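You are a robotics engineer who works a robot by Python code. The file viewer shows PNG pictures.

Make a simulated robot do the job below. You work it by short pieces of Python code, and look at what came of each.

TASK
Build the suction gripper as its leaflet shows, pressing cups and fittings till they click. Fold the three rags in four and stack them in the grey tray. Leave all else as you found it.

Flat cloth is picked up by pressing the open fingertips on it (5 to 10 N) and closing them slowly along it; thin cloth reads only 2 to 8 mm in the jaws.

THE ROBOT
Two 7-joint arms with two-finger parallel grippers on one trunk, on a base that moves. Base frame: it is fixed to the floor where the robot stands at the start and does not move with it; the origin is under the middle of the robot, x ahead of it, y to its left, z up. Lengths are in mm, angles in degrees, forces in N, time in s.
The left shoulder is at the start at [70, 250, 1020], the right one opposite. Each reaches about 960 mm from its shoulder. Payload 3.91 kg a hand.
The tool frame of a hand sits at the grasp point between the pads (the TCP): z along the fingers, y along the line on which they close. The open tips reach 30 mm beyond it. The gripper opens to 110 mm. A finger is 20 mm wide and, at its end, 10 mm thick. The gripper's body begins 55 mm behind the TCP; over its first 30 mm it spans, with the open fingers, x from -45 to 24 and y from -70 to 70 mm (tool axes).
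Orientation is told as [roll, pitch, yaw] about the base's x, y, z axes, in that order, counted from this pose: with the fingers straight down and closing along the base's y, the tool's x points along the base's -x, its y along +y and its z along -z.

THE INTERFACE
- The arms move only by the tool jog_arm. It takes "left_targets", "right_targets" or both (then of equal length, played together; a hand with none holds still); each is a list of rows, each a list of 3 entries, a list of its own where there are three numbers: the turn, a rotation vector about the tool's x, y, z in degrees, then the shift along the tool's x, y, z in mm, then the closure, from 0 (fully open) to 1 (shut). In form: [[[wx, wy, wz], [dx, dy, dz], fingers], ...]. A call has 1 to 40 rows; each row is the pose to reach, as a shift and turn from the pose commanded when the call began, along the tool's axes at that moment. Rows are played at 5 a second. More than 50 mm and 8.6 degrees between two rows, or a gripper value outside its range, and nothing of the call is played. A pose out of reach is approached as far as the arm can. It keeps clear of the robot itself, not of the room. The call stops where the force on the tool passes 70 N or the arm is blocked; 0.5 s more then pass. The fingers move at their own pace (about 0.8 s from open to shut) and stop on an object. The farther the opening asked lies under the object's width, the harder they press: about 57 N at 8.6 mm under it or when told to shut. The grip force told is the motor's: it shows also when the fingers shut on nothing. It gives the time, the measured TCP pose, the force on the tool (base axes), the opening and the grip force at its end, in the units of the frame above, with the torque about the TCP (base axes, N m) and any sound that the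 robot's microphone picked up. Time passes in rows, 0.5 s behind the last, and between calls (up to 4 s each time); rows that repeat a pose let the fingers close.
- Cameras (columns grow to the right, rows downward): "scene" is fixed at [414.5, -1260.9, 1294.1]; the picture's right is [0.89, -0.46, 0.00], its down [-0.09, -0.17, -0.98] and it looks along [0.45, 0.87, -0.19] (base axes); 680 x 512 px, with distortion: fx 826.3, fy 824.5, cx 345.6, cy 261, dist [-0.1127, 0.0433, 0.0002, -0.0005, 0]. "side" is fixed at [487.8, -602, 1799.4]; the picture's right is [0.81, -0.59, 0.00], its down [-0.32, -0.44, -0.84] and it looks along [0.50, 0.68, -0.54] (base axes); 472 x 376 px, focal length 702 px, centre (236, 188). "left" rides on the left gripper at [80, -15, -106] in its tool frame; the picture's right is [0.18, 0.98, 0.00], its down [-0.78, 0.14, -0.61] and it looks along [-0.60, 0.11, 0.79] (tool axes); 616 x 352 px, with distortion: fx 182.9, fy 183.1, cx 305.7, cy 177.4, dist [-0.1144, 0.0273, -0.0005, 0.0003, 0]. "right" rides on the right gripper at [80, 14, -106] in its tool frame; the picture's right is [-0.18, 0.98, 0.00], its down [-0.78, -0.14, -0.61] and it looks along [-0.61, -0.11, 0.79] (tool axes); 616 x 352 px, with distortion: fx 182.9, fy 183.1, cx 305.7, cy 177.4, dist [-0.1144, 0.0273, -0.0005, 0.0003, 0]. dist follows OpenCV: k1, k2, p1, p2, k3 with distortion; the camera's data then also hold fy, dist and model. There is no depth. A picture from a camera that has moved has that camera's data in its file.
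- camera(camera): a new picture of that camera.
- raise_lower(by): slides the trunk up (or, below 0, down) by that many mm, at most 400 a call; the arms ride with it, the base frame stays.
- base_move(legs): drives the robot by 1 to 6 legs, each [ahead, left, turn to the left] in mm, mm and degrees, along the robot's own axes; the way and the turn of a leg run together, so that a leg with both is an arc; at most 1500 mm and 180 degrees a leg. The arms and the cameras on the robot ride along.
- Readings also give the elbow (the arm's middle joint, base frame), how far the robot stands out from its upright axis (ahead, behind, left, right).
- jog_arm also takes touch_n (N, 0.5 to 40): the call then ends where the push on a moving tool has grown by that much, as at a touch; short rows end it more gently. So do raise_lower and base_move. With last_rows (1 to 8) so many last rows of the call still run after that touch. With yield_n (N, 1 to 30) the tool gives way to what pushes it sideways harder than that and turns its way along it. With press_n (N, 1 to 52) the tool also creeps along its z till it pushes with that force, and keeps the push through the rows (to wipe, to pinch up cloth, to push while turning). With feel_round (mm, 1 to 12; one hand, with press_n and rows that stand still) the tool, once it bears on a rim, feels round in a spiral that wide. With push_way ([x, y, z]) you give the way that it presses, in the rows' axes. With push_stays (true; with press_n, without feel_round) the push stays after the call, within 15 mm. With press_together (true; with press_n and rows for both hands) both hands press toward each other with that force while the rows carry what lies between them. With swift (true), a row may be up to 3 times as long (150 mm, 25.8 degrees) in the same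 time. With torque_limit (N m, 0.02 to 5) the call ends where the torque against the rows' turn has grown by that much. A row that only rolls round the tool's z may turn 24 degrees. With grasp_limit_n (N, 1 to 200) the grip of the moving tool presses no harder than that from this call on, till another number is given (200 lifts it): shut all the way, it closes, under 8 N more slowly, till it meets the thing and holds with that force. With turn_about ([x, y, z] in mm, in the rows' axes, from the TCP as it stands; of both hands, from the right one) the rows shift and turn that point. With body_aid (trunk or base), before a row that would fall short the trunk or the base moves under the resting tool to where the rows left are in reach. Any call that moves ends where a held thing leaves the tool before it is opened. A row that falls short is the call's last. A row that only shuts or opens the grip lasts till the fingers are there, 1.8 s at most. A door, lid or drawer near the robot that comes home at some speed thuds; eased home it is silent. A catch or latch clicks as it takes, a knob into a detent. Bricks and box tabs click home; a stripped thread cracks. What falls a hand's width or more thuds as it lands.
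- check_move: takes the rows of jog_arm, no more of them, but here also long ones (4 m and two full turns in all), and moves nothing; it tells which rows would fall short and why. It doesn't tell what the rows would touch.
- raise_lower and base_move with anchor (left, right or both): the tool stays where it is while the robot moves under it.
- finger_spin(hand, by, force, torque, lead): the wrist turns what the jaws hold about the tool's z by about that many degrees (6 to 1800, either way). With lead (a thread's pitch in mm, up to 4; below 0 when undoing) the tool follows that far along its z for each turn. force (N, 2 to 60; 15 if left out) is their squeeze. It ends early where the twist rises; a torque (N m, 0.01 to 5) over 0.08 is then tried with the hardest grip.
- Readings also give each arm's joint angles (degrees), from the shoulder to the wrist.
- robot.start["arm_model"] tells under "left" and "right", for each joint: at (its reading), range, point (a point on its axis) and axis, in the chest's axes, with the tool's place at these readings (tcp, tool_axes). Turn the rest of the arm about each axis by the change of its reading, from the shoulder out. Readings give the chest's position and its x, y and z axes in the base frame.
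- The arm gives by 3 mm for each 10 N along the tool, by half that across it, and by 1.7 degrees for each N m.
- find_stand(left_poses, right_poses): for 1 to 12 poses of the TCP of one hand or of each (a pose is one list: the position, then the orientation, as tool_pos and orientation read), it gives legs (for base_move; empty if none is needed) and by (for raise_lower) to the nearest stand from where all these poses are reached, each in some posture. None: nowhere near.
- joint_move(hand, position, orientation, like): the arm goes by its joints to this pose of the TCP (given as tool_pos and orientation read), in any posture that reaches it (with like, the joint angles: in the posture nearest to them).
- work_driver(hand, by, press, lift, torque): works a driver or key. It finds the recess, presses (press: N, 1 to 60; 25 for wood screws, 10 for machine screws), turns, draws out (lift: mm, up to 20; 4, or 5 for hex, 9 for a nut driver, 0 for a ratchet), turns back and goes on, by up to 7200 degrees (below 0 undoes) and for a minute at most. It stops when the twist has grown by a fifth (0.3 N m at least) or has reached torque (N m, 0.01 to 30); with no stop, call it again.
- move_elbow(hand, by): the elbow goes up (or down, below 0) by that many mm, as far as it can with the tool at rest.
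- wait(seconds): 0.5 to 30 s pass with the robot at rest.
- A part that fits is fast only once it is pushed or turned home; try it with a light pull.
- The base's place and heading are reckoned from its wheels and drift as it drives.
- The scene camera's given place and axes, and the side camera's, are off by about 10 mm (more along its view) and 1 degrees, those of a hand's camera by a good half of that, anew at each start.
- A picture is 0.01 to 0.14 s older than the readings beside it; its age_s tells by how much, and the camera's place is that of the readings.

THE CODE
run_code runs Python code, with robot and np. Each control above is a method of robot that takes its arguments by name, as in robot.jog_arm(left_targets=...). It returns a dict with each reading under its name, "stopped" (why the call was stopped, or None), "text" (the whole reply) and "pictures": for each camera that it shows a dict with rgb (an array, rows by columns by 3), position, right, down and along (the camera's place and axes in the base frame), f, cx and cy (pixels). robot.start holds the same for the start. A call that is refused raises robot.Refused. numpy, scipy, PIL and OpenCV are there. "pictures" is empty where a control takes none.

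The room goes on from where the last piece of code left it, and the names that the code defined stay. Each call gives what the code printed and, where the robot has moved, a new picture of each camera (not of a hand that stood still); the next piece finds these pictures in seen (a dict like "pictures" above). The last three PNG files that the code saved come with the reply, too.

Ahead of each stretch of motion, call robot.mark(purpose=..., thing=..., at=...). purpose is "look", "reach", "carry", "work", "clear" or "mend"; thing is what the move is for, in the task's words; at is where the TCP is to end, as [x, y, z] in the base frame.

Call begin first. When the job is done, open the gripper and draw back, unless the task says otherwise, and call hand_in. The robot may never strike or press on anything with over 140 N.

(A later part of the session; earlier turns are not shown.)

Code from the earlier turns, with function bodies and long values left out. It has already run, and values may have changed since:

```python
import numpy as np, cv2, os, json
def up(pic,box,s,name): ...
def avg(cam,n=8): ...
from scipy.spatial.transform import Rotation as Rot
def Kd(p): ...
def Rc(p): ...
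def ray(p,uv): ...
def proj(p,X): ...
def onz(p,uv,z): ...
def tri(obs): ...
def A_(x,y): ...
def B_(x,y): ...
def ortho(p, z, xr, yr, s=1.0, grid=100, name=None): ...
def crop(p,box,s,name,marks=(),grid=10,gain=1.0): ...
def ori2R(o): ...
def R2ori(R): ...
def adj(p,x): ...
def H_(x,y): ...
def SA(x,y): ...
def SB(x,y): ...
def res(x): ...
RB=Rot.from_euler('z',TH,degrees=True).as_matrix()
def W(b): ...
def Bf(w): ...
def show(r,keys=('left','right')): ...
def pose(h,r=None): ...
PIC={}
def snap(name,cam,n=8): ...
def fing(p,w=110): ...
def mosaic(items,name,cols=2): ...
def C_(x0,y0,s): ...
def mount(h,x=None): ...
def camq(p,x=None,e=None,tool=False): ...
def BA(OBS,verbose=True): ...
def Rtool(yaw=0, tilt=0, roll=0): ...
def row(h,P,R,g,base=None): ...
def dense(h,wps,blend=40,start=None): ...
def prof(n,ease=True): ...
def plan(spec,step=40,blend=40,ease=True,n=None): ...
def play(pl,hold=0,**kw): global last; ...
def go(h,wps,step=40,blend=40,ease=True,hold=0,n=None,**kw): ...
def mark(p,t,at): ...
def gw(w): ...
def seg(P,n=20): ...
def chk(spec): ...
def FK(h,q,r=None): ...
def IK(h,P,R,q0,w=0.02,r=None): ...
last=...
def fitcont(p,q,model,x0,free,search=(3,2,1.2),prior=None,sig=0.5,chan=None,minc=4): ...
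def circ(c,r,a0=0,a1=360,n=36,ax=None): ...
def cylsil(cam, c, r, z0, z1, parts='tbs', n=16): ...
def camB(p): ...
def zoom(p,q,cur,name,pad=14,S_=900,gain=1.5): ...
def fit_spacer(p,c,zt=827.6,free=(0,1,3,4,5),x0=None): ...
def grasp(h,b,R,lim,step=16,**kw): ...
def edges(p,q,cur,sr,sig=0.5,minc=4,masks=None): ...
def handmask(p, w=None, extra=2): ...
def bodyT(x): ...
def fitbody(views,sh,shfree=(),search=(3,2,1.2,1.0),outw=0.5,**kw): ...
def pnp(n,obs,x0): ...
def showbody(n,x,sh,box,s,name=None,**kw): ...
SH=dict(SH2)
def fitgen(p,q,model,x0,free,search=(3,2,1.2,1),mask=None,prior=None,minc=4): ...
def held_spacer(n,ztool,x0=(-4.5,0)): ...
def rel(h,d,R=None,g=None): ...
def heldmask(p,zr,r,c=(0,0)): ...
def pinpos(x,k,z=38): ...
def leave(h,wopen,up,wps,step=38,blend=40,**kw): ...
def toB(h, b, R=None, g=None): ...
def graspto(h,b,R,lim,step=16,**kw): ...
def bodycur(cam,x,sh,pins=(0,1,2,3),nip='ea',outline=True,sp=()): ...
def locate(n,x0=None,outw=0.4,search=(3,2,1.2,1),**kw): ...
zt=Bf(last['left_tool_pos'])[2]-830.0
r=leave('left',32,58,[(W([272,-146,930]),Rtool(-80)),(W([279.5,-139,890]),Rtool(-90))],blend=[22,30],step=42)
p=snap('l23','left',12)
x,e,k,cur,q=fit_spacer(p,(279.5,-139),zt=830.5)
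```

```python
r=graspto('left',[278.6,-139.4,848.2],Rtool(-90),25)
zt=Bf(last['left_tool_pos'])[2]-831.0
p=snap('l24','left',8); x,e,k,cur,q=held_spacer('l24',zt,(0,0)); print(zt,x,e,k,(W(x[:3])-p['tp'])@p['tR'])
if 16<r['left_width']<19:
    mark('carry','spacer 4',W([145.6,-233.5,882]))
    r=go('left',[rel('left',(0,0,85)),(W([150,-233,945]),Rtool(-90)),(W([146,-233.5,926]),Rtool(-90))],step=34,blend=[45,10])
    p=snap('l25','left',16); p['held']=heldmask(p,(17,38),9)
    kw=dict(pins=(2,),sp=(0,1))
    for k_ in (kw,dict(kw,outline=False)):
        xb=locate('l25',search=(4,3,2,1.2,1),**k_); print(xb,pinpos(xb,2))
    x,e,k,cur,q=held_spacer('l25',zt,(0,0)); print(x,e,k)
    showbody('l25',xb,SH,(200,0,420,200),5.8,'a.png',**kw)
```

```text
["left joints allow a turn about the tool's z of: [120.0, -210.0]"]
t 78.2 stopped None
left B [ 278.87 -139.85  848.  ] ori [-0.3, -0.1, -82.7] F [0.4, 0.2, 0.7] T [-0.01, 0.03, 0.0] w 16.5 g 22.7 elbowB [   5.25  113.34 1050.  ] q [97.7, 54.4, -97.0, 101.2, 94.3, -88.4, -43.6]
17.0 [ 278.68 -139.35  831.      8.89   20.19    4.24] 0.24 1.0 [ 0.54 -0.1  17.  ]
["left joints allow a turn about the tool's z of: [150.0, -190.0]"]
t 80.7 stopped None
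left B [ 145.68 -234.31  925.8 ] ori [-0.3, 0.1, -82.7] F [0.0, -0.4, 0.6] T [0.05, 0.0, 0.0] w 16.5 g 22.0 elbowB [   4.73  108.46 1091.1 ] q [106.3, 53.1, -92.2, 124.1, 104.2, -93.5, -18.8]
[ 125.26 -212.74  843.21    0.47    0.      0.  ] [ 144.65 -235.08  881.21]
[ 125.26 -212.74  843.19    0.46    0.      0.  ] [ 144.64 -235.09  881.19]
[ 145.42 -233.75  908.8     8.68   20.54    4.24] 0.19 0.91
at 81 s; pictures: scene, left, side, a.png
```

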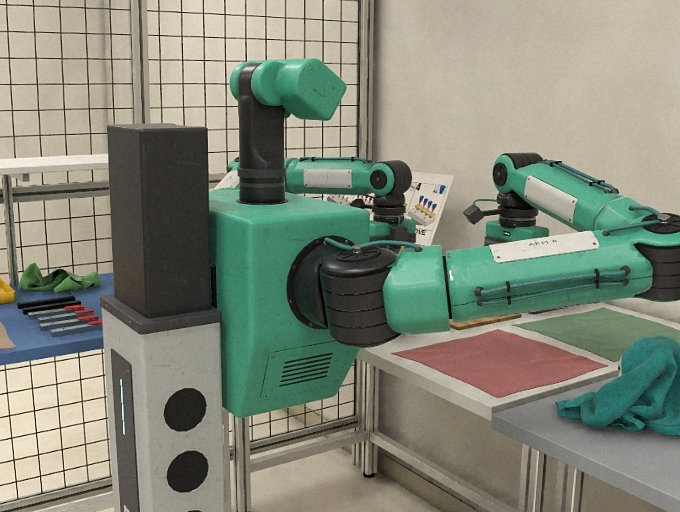

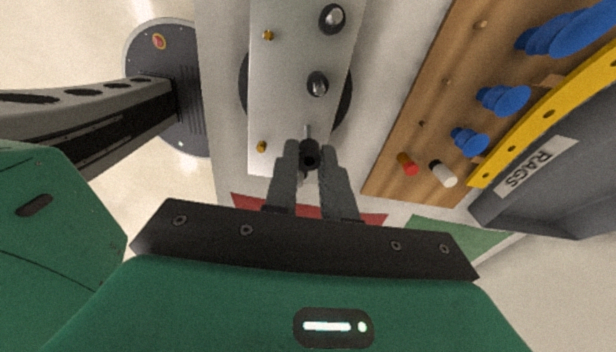

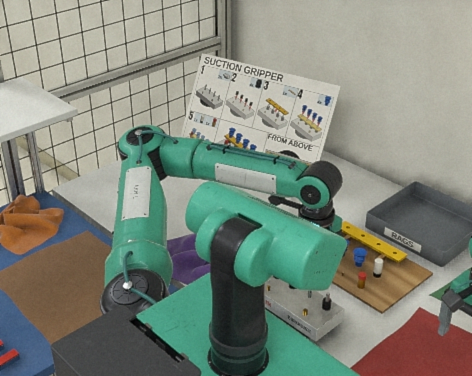

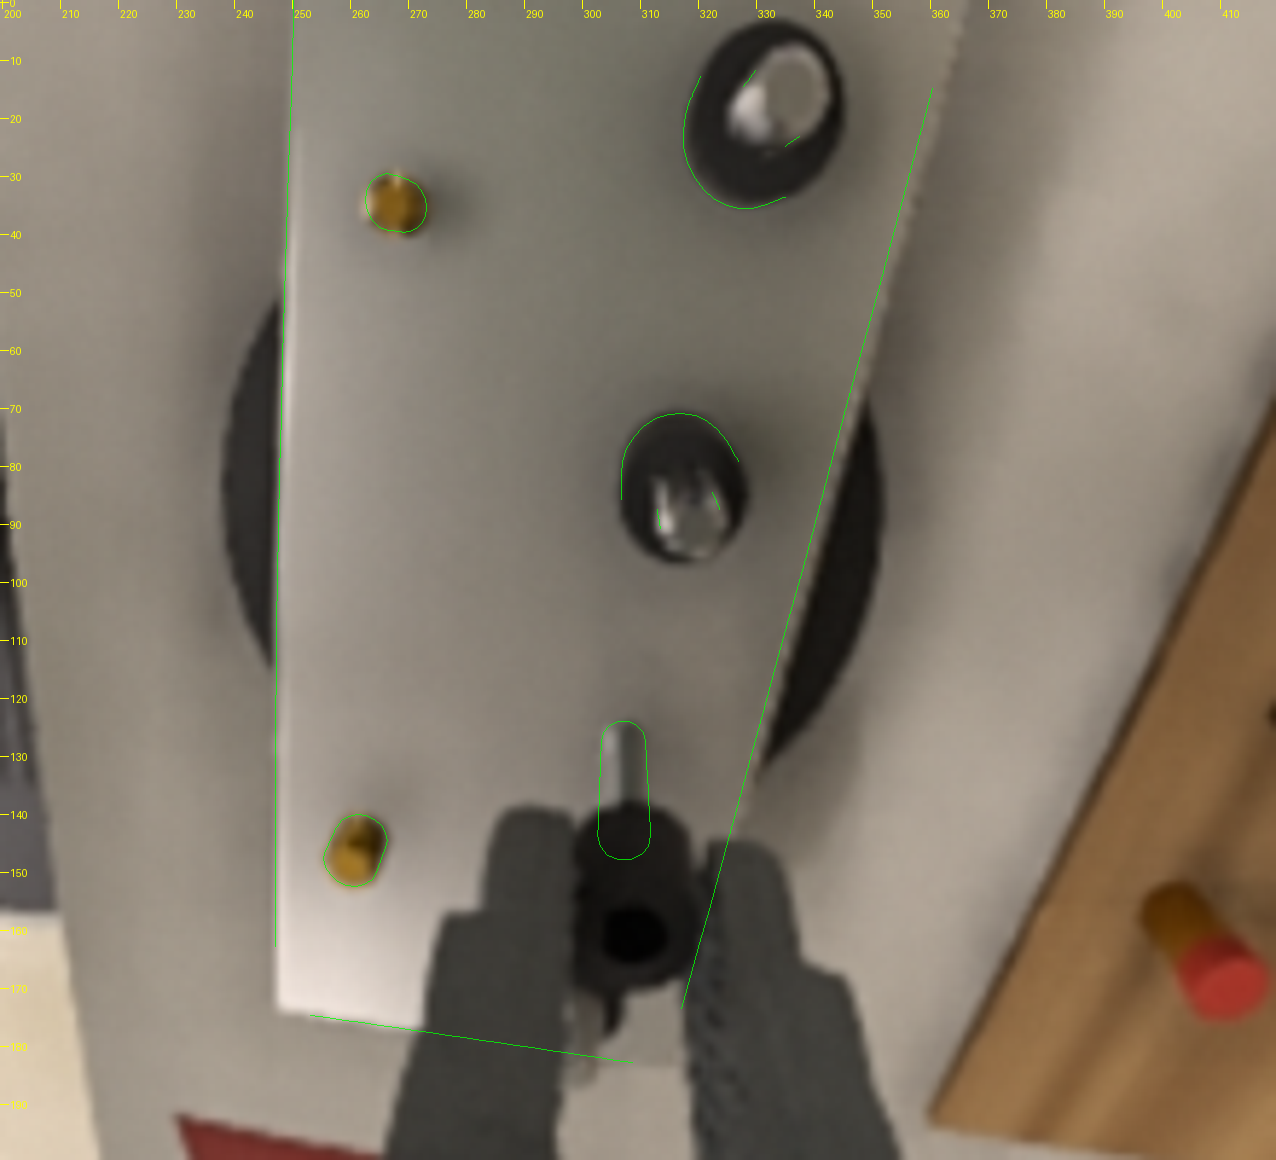

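```python
r=go('left',[rel('left',(-0.77,-1.65,-2)),rel('left',(-0.77,-1.65,-48))],step=4.5,ease=False,touch_n=5,blend=0)
p=snap('l26','left',6); crop(p,(200,0,420,220),4,'a.png',gain=1.3)
def shift(a,b,box):
    g=lambda n:cv2.cvtColor(PIC[n]['rgb'],cv2.COLOR_RGB2GRAY).astype(np.float32)
    x0,y0,x1,y1=box; M=np.float32([[1,0,x0],[0,1,y0]])
    try: _,M=cv2.findTransformECC(g(a)[y0:y1,x0:x1].copy(),g(b),M,cv2.MOTION_TRANSLATION,(3,100,1e-6),None,1)
    except Exception as e: return np.array([np.nan]*2)
    return M[:,2]-[x0,y0]
BX=[(171,211,191,229),(238,221,257,239),(388,238,406,253),(296,312,372,342)]
for n in ('l1','l9','l12','l17','l21','l22','l23','l25','l26'): print(n,[shift('l1',n,b) for b in BX])
```

```text
["left joints allow a turn about the tool's z of: [150.0, -190.0]", "stopped in row 11 (left hand): the force on the tool changed by as much as was asked; the commanded pose now lies on the row's line, as far along as the tool got"]
t 83.6 stopped stopped in row 11 (left hand): the force on the tool changed by as much as was asked; the commanded pose now lies on the row's line, as far along as the tool got
left B [ 144.71 -235.6   882.  ] ori [0.1, -0.2, -82.7] F [0.6, 0.1, 0.4] T [0.04, -0.03, 0.01] w 16.5 g 21.9 elbowB [   5.75  110.15 1072.9 ] q [102.7, 53.6, -95.3, 126.0, 98.7, -89.3, -18.0]
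l1 [array([0., 0.]), array([0., 0.]), array([0., 0.]), array([0., 0.])]
l9 [array([ 0.24, -0.02]), array([ 0.24, -0.16]), array([0.22, 0.04]), array([ 0.32, -0.03])]
l12 [array([0.13, 0.08]), array([ 0.23, -0.07]), array([ 0.12, -0.1 ]), array([ 0.22, -0.  ])]
l17 [array([0.19, 0.08]), array([ 0.28, -0.01]), array([ 0.21, -0.02]), array([ 0.33, -0.02])]
l21 [array([ 0.31, -0.02]), array([0.5 , 0.03]), array([ 0.39, -0.16]), array([ 0.57, -0.06])]
l22 [array([0.39, 0.  ]), array([0.47, 0.  ]), array([ 0.49, -0.2 ]), array([ 0.57, -0.03])]
l23 [array([-0.83, -0.34]), array([-0.95, -0.35]), array([-0.68, -0.45]), array([-1.3 ,  0.02])]
l25 [array([-1.07, -0.32]), array([nan, nan]), array([-0.63, -0.65]), array([-1.39, -0.01])]
l26 [array([-0.87, -0.39]), array([nan, nan]), array([-0.7 , -0.72]), array([-1.29, -0.02])]
at 84 s; pictures: scene, left, side, a.png
```

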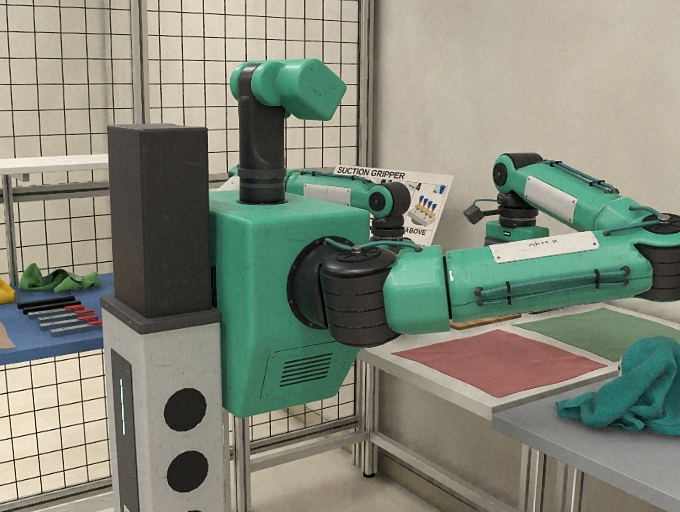

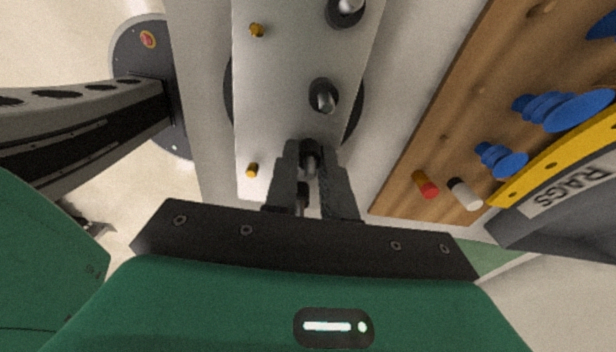

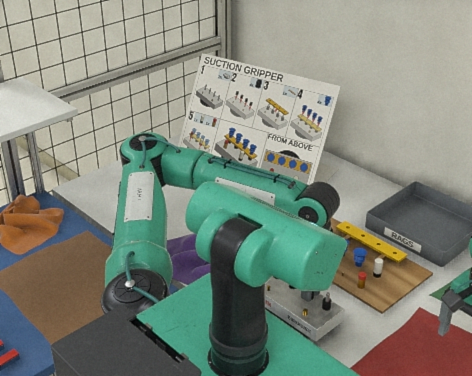

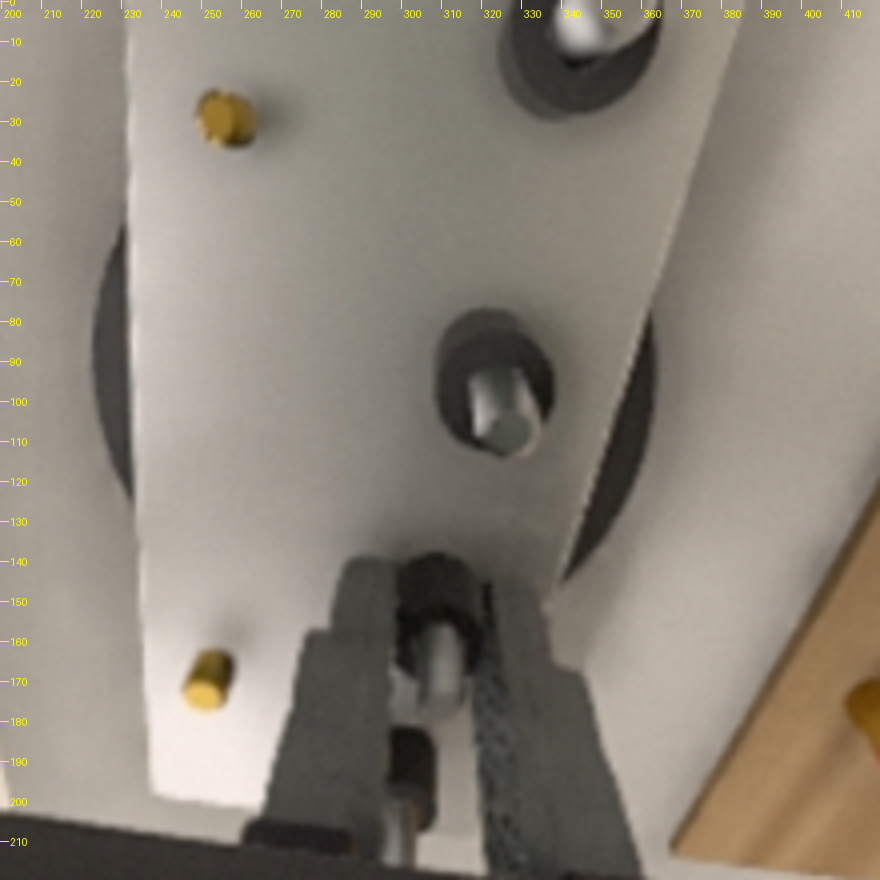

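```python
mark('reach','yellow bar',W([414,-187,847]))
r=leave('left',32,58,[(W([405,-190,930]),Rtool(-90),gw(56)),(W([413.5,-187,892]),Rtool(-90))],blend=[22,30],step=40)
p=snap('l27','left',12)
crop(p,(190,0,450,230),4.5,'a.png',gain=1.3);
```

```text
["left joints allow a turn about the tool's z of: [110.0, -230.0]"]
t 86.7 stopped None
left B [ 414.06 -186.77  891.6 ] ori [-0.3, 0.1, -82.8] F [0.4, -0.2, 0.3] T [0.04, 0.06, 0.0] w 55.4 g 0.0 elbowB [  96.68    8.95 1068.9 ] q [98.8, 34.3, -95.3, 69.9, 96.8, -92.2, -54.7]
at 87 s; pictures: scene, left, side, a.png
```

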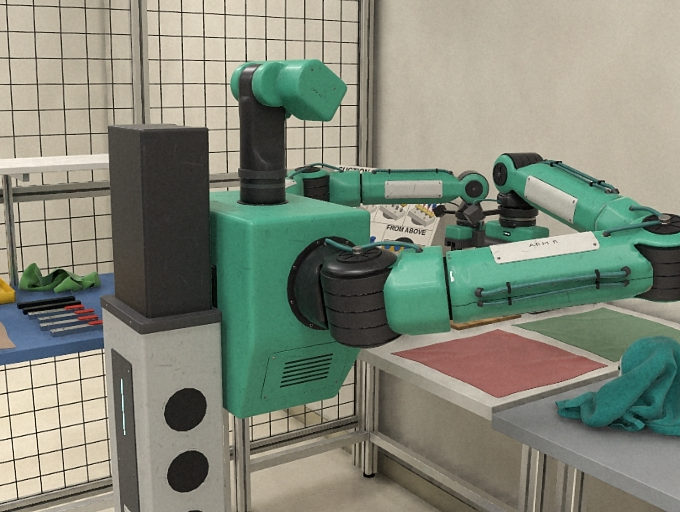

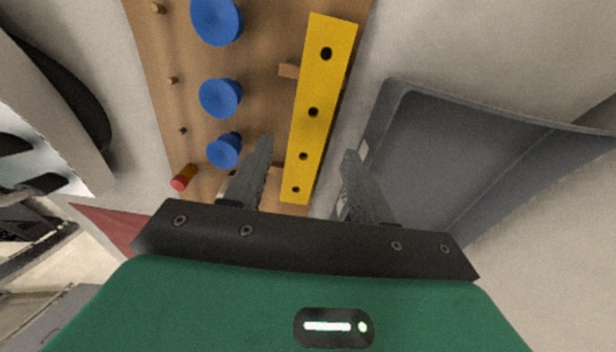

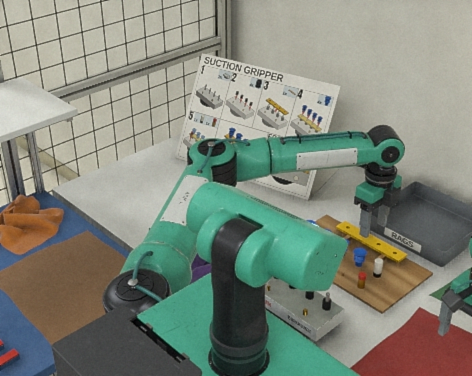

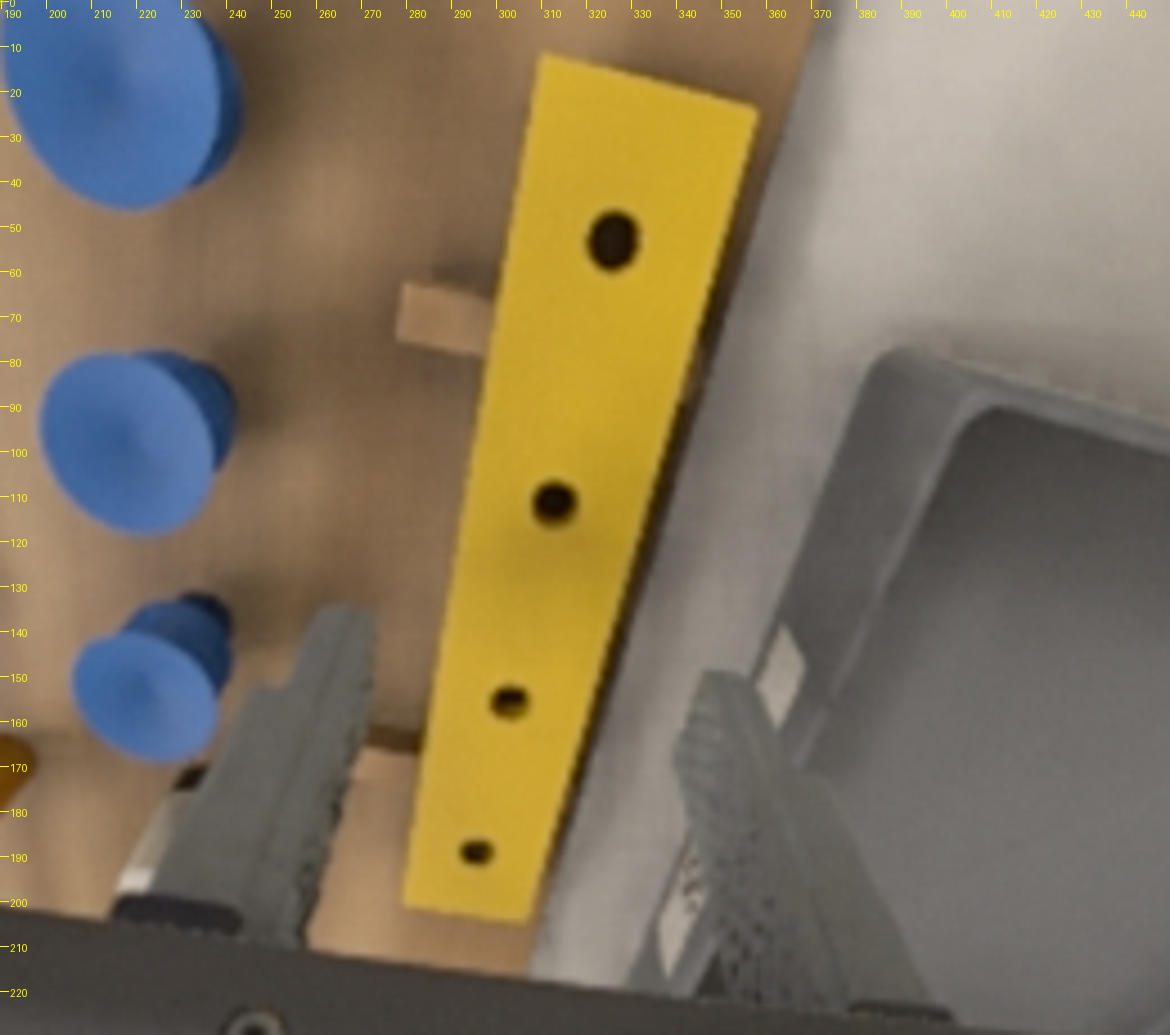

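```python
def barcur(x,holes=(0,1,2,3),ends=(1,-1)):
    R,t=bodyT(x); out=[circ([0,67.5-45*k,0],x[6],n=20) for k in holes]
    w,l=x[7]/2,x[8]/2
    out+=[np.linspace([s*w,-l+3,0],[s*w,l-3,0],30) for s in(-1,1)]+[np.linspace([-w+2,s*l,0],[w-2,s*l,0],12) for s in ends]
    return [o@R.T+t for o in out]
Z=C_(190,0,4.5)
x0=pnp('l27',[((0,67.5-45*k,0),Z(*uv)) for k,uv in enumerate([(613,240),(554,503),(510,702),(476,852)])],[413,-187,829,0,0,0])
p=PIC['l27'];q=camB(p); print(onz(q,[Z(541,51),Z(758,107),Z(403,906),Z(528,922)],x0[2]), onz(q,[Z(990,392),Z(800,770)],847))
xb,e,k=fitgen(p,q,barcur,np.r_[x0[:4],0,0,4.3,36,183],(0,1,2,3,6,7,8),mask=handmask(p)); print(xb,e,k)
BAR=xb.copy()
crop(p,(250,0,380,230),5,'a.png',[proj(q,c) for c in barcur(xb)]);
```

```text
l27 [ 412.97 -185.98  830.44   -0.42    0.01   -0.  ] 0.09412082412018208
[[ 396.75  -95.86  830.44]
 [ 430.92  -95.87  830.44]
 [ 396.05 -276.19  830.44]
 [ 430.2  -275.62  830.44]] [[ 477.49 -125.34  847.  ]
 [ 474.72 -203.17  847.  ]]
[ 413.18 -186.14  830.38   -0.43    0.      0.      4.34   34.51  180.31] 0.23 1.0
at 87 s; pictures: a.png
```

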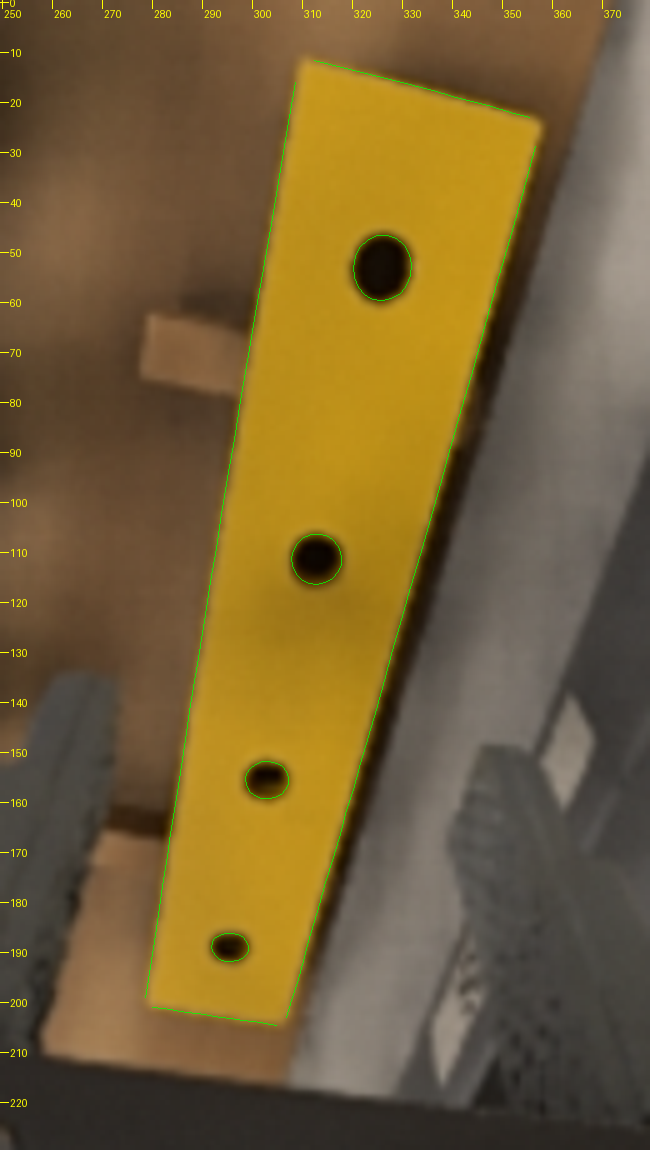

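```python
Rb=Rtool(-90.4)
r=graspto('left',[413.0,-186.1,847.8],Rb,200)
p=snap('l28','left',8);q=camB(p)
xb,e,k=fitgen(p,q,barcur,BAR,(0,1,2,3),mask=handmask(p)); print(xb,e,k)
def intool(p,x):
    R,t=bodyT(x); return (W(t)-p['tp'])@p['tR'],p['tR'].T@RB@R
def fromtool(p,t,R):
    Rb_=RB.T@p['tR']@R; e=Rot.from_matrix(Rb_).as_euler('xyz',degrees=True); return np.r_[Bf(p['tp']+p['tR']@t),e[2],e[0],e[1]]
tb,Rtb=intool(p,xb); print(tb)
if 31<r['left_width']<36:
    mark('carry','yellow bar',W([144.4,-212.6,886]))
    Rb=Rtool(-89.5)
    r=go('left',[rel('left',(0,0,75)),(W([150,-212,930]),Rb),(W([144.9,-212.3,912]),Rb)],step=32,blend=[40,8])
    p=snap('l29','left',16); crop(p,(190,0,450,230),4.5,'a.png',gain=1.3)
```

```text
["left joints allow a turn about the tool's z of: [110.0, -230.0]"]
t 88.5 stopped None
left B [ 412.11 -186.22  847.4 ] ori [-0.4, 0.1, -83.2] F [0.0, 0.0, -0.3] T [-0.01, -0.01, 0.01] w 32.5 g 57.3 elbowB [  96.38   12.92 1051.  ] q [96.3, 34.8, -97.5, 71.1, 96.2, -88.2, -54.8]
[ 411.94 -186.65  830.72   -0.41    0.      0.      4.34   34.51  180.31] 0.4 0.59
[-0.46 -0.05 16.68]
["left joints allow a turn about the tool's z of: [150.0, -190.0]"]
t 91.6 stopped None
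left B [ 144.73 -212.31  912.  ] ori [0.0, 0.2, -82.1] F [0.1, 0.2, -0.5] T [-0.03, 0.02, 0.01] w 32.5 g 57.2 elbowB [ -12.73  122.66 1080.  ] q [105.1, 56.6, -93.1, 125.2, 102.1, -93.1, -20.8]
at 92 s; pictures: scene, left, side, a.png
```

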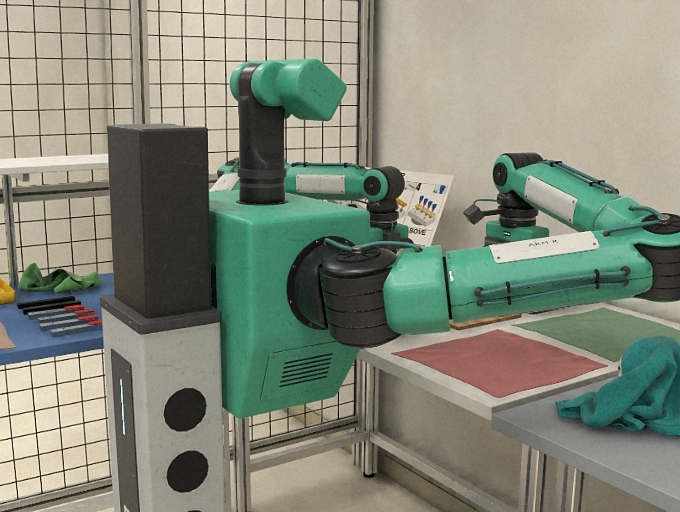

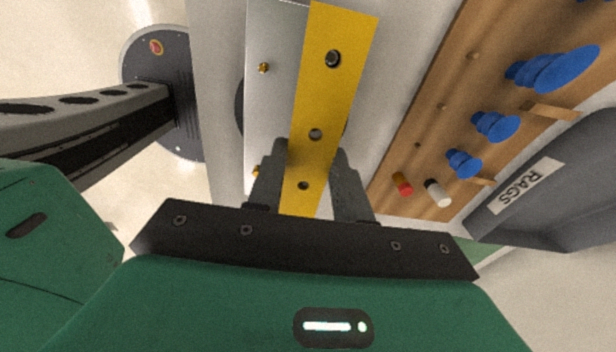

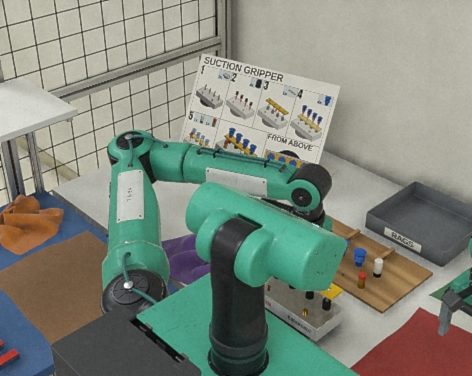

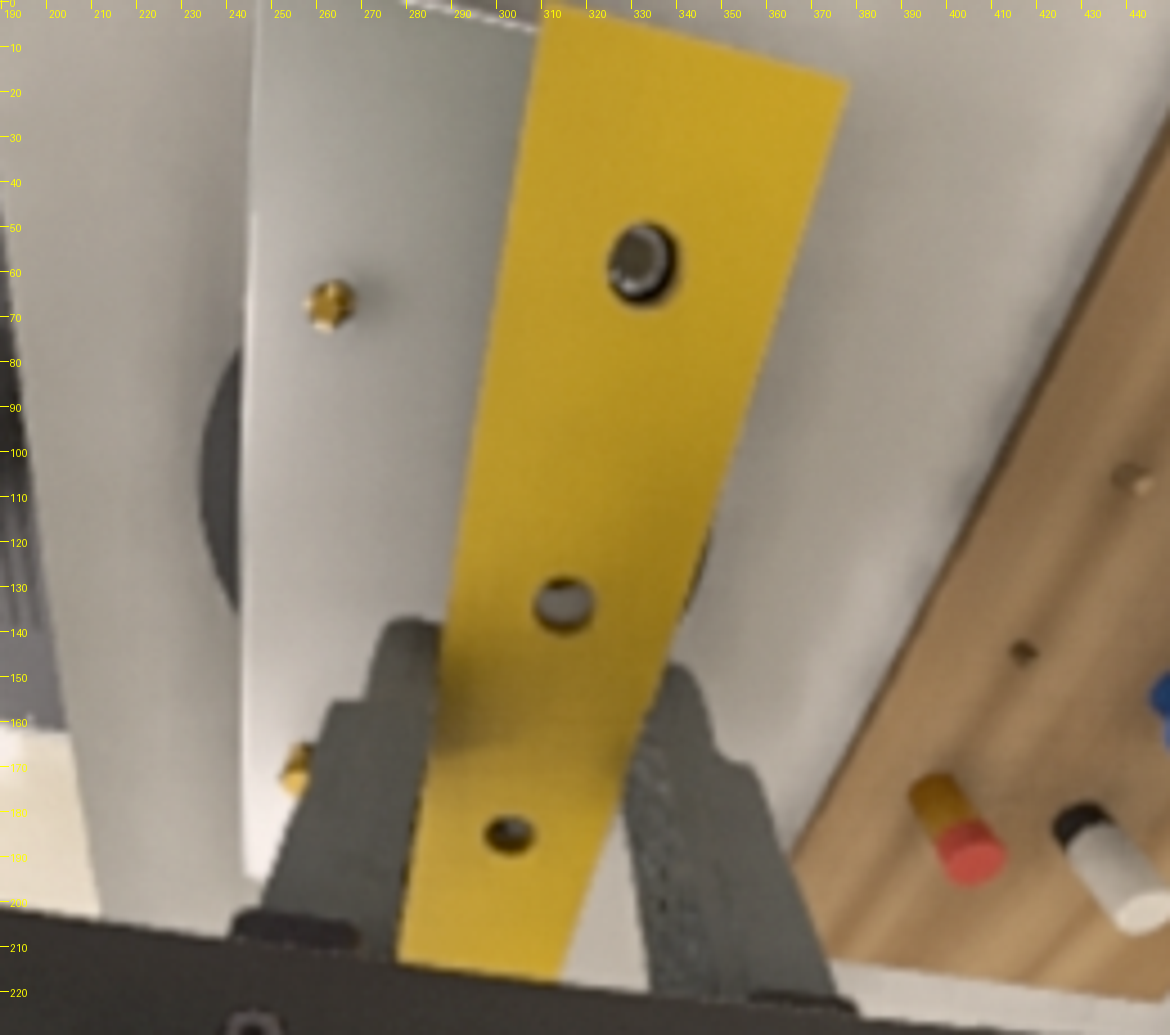

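```python
p=PIC['l29'];q=camB(p); Z=C_(190,0,4.5)
x0=pnp('l29',[((0,67.5-45*k,0),Z(*uv)) for k,uv in enumerate([(644,265),(564,605),(510,835)])]+[((17.1,90.1,0),Z(850,82))],[144.5,-212,895,0.5,0,0])
mk=handmask(p,extra=0)
for free in ((0,1,2,3),(0,1,2,3,4),(0,1,2,3,4,6,7)):
    xb,e,k=fitgen(p,q,lambda x:barcur(x,(0,1,2),(1,)),np.r_[x0[:4],0,0,BAR[6:]],free,mask=mk,search=(2,1.2,1)); R_,t_=bodyT(xb); print(xb,e,k,np.array([0,67.5,-5])@R_.T+t_)
M=np.zeros(p['rgb'].shape[:2],np.uint8); cv2.fillConvexPoly(M,cv2.convexHull(np.round(proj(q,np.concatenate(barcur(xb)))).astype(np.int32)),1); p['held']=cv2.dilate(M,np.ones((7,7),np.uint8))>0
XB=np.array([125.26,-212.74,843.2,0.47,0,0])
xq=locate('l29',pins=(),search=(2,1.2,1),outw=1); print(xq,pinpos(xq,0))
xp,e,k=fitgen(p,q,lambda x:[circ(x[:3],x[3],n=24)],[*pinpos(XB,0),3.0],(0,1,3),search=(1.2,1)); print(xp,e,k)
crop(p,(315,42,350,77),24,'a.png',[proj(q,c) for c in barcur(xb)]+[proj(q,circ(xp[:3],xp[3]))],gain=1.6)
showbody('l29',xq,SH,(220,0,380,220),4.5,'b.png',pins=());
```

```text
l29 [ 144.43 -212.69  895.24    0.65    0.02   -0.01] 0.41088262813980236
[ 144.47 -212.77  895.      0.61    0.      0.      4.34   34.51  180.31] 0.36 0.71 [ 143.76 -145.28  890.  ]
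[ 144.47 -212.76  895.01    0.6    -0.07    0.      4.34   34.51  180.31] 0.36 0.71 [ 143.77 -145.27  889.93]
[ 144.46 -212.88  895.13    0.68    0.43    0.      4.6    34.18  180.31] 0.21 0.71 [ 143.66 -145.35  890.63]
[ 125.61 -212.72  846.27    0.45    0.      0.  ] [ 144.29 -145.07  884.27]
[ 143.47 -144.99  881.2     2.88] 0.37 0.96
at 92 s; pictures: a.png, b.png
```

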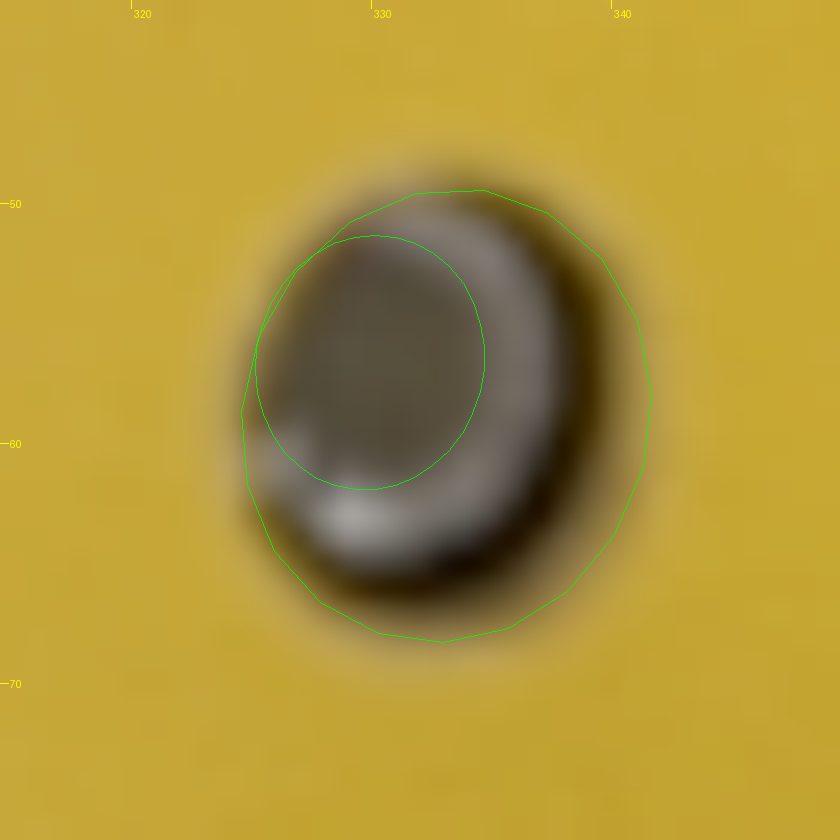

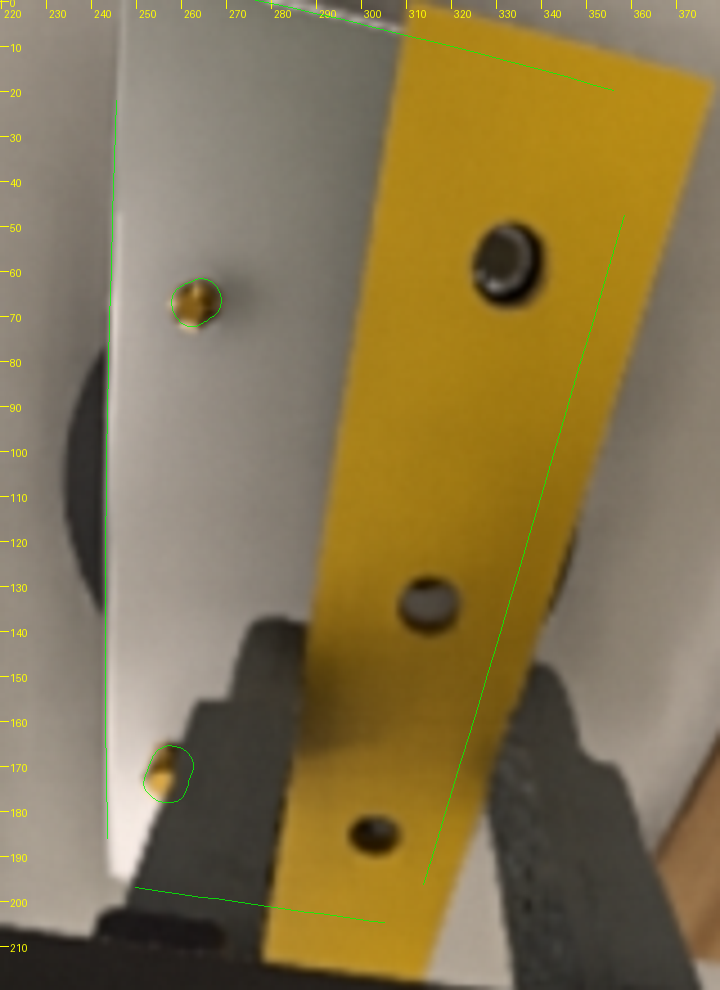

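```python
Rb=Rtool(-89.63)
r=go('left',[rel('left',(-0.3,0.15,-3),Rb),rel('left',(-0.3,0.15,-31),Rb)],step=3.5,ease=False,touch_n=7,blend=0)
p=snap('l30','left',8); crop(p,(190,0,450,230),4.5,'a.png',gain=1.3);
```

```text
["left joints allow a turn about the tool's z of: [150.0, -190.0]", "stopped in row 9 (left hand): the force on the tool changed by as much as was asked; the commanded pose now lies on the row's line, as far along as the tool got"]
t 94.0 stopped stopped in row 9 (left hand): the force on the tool changed by as much as was asked; the commanded pose now lies on the row's line, as far along as the tool got
left B [ 144.68 -212.71  887.4 ] ori [0.1, 0.1, -82.2] F [-0.1, 0.1, -0.1] T [-0.04, 0.01, -0.01] w 32.5 g 57.2 elbowB [ -11.58  124.53 1069.1 ] q [102.5, 56.9, -94.0, 126.0, 99.0, -91.3, -20.6]
at 94 s; pictures: scene, left, side, a.png
```

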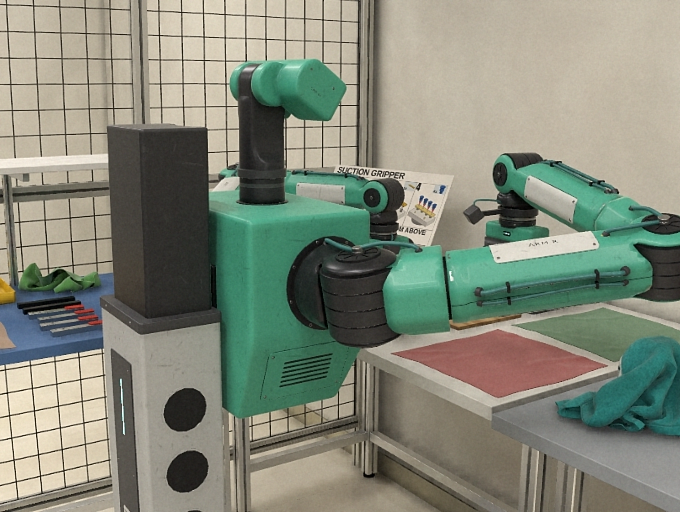

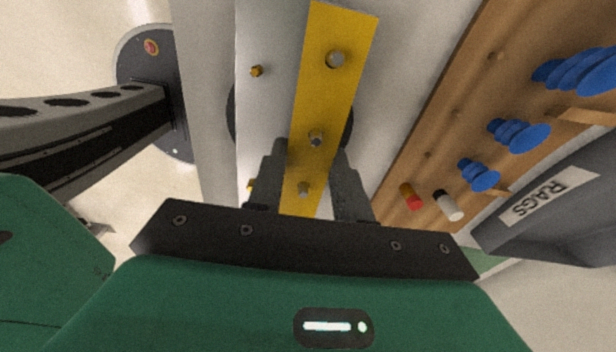

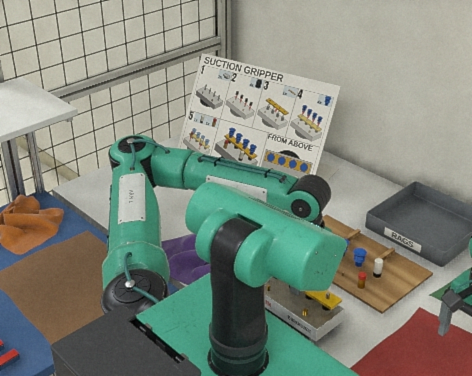

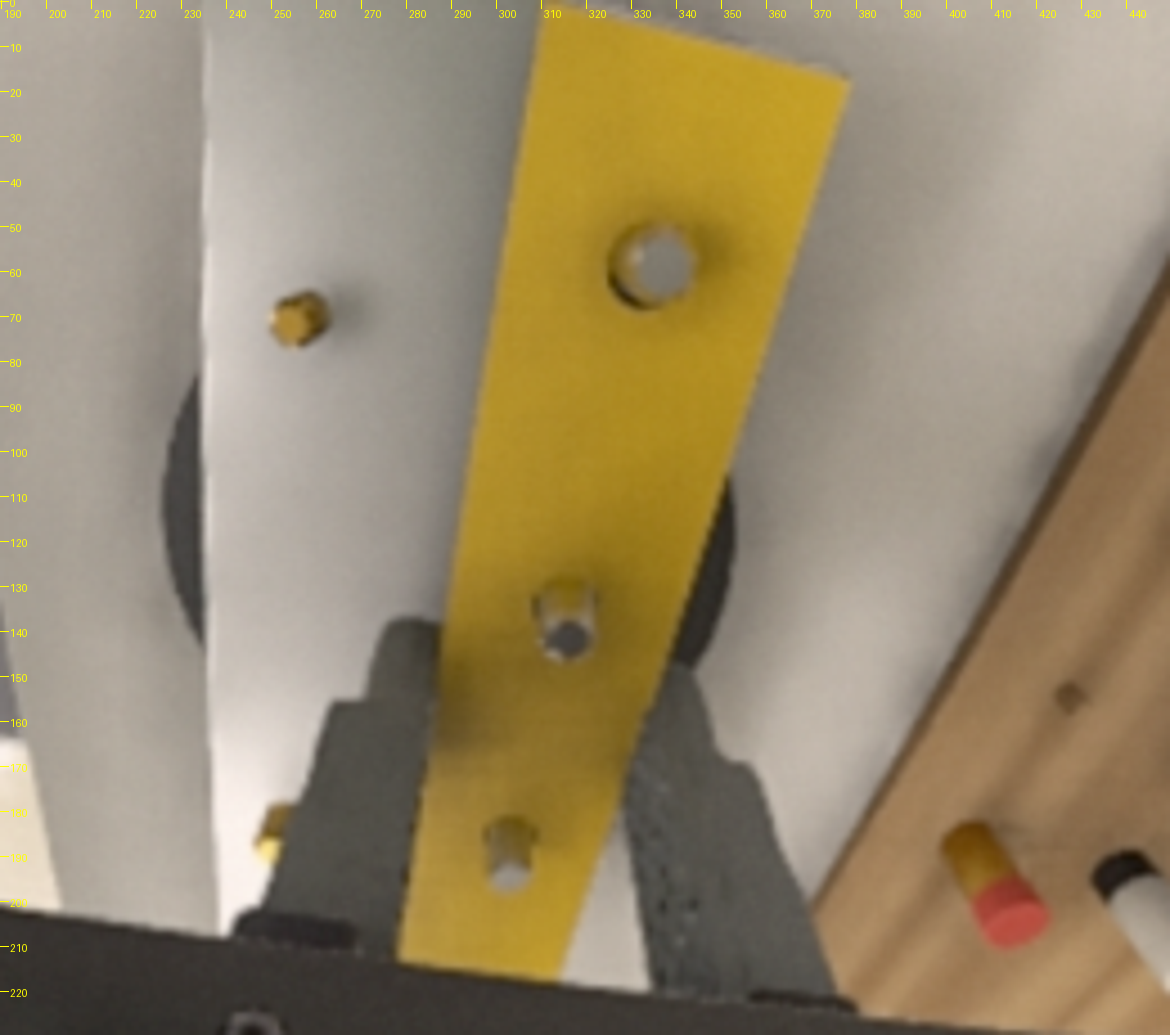

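```python
mosaic([crop(PIC['l11'],(80,150,210,210),11,None,gain=1.4),crop(PIC['l30'],(450,40,616,200),4,None,gain=1.4)],'a.png',1)
crop(PIC['sc0'],(400,272,476,320),18,'b.png')
crop(PIC['l19'],(370,155,520,220),10,'c.png',gain=1.4);
```

```text
at 94 s; pictures: a.png, b.png, c.png
```

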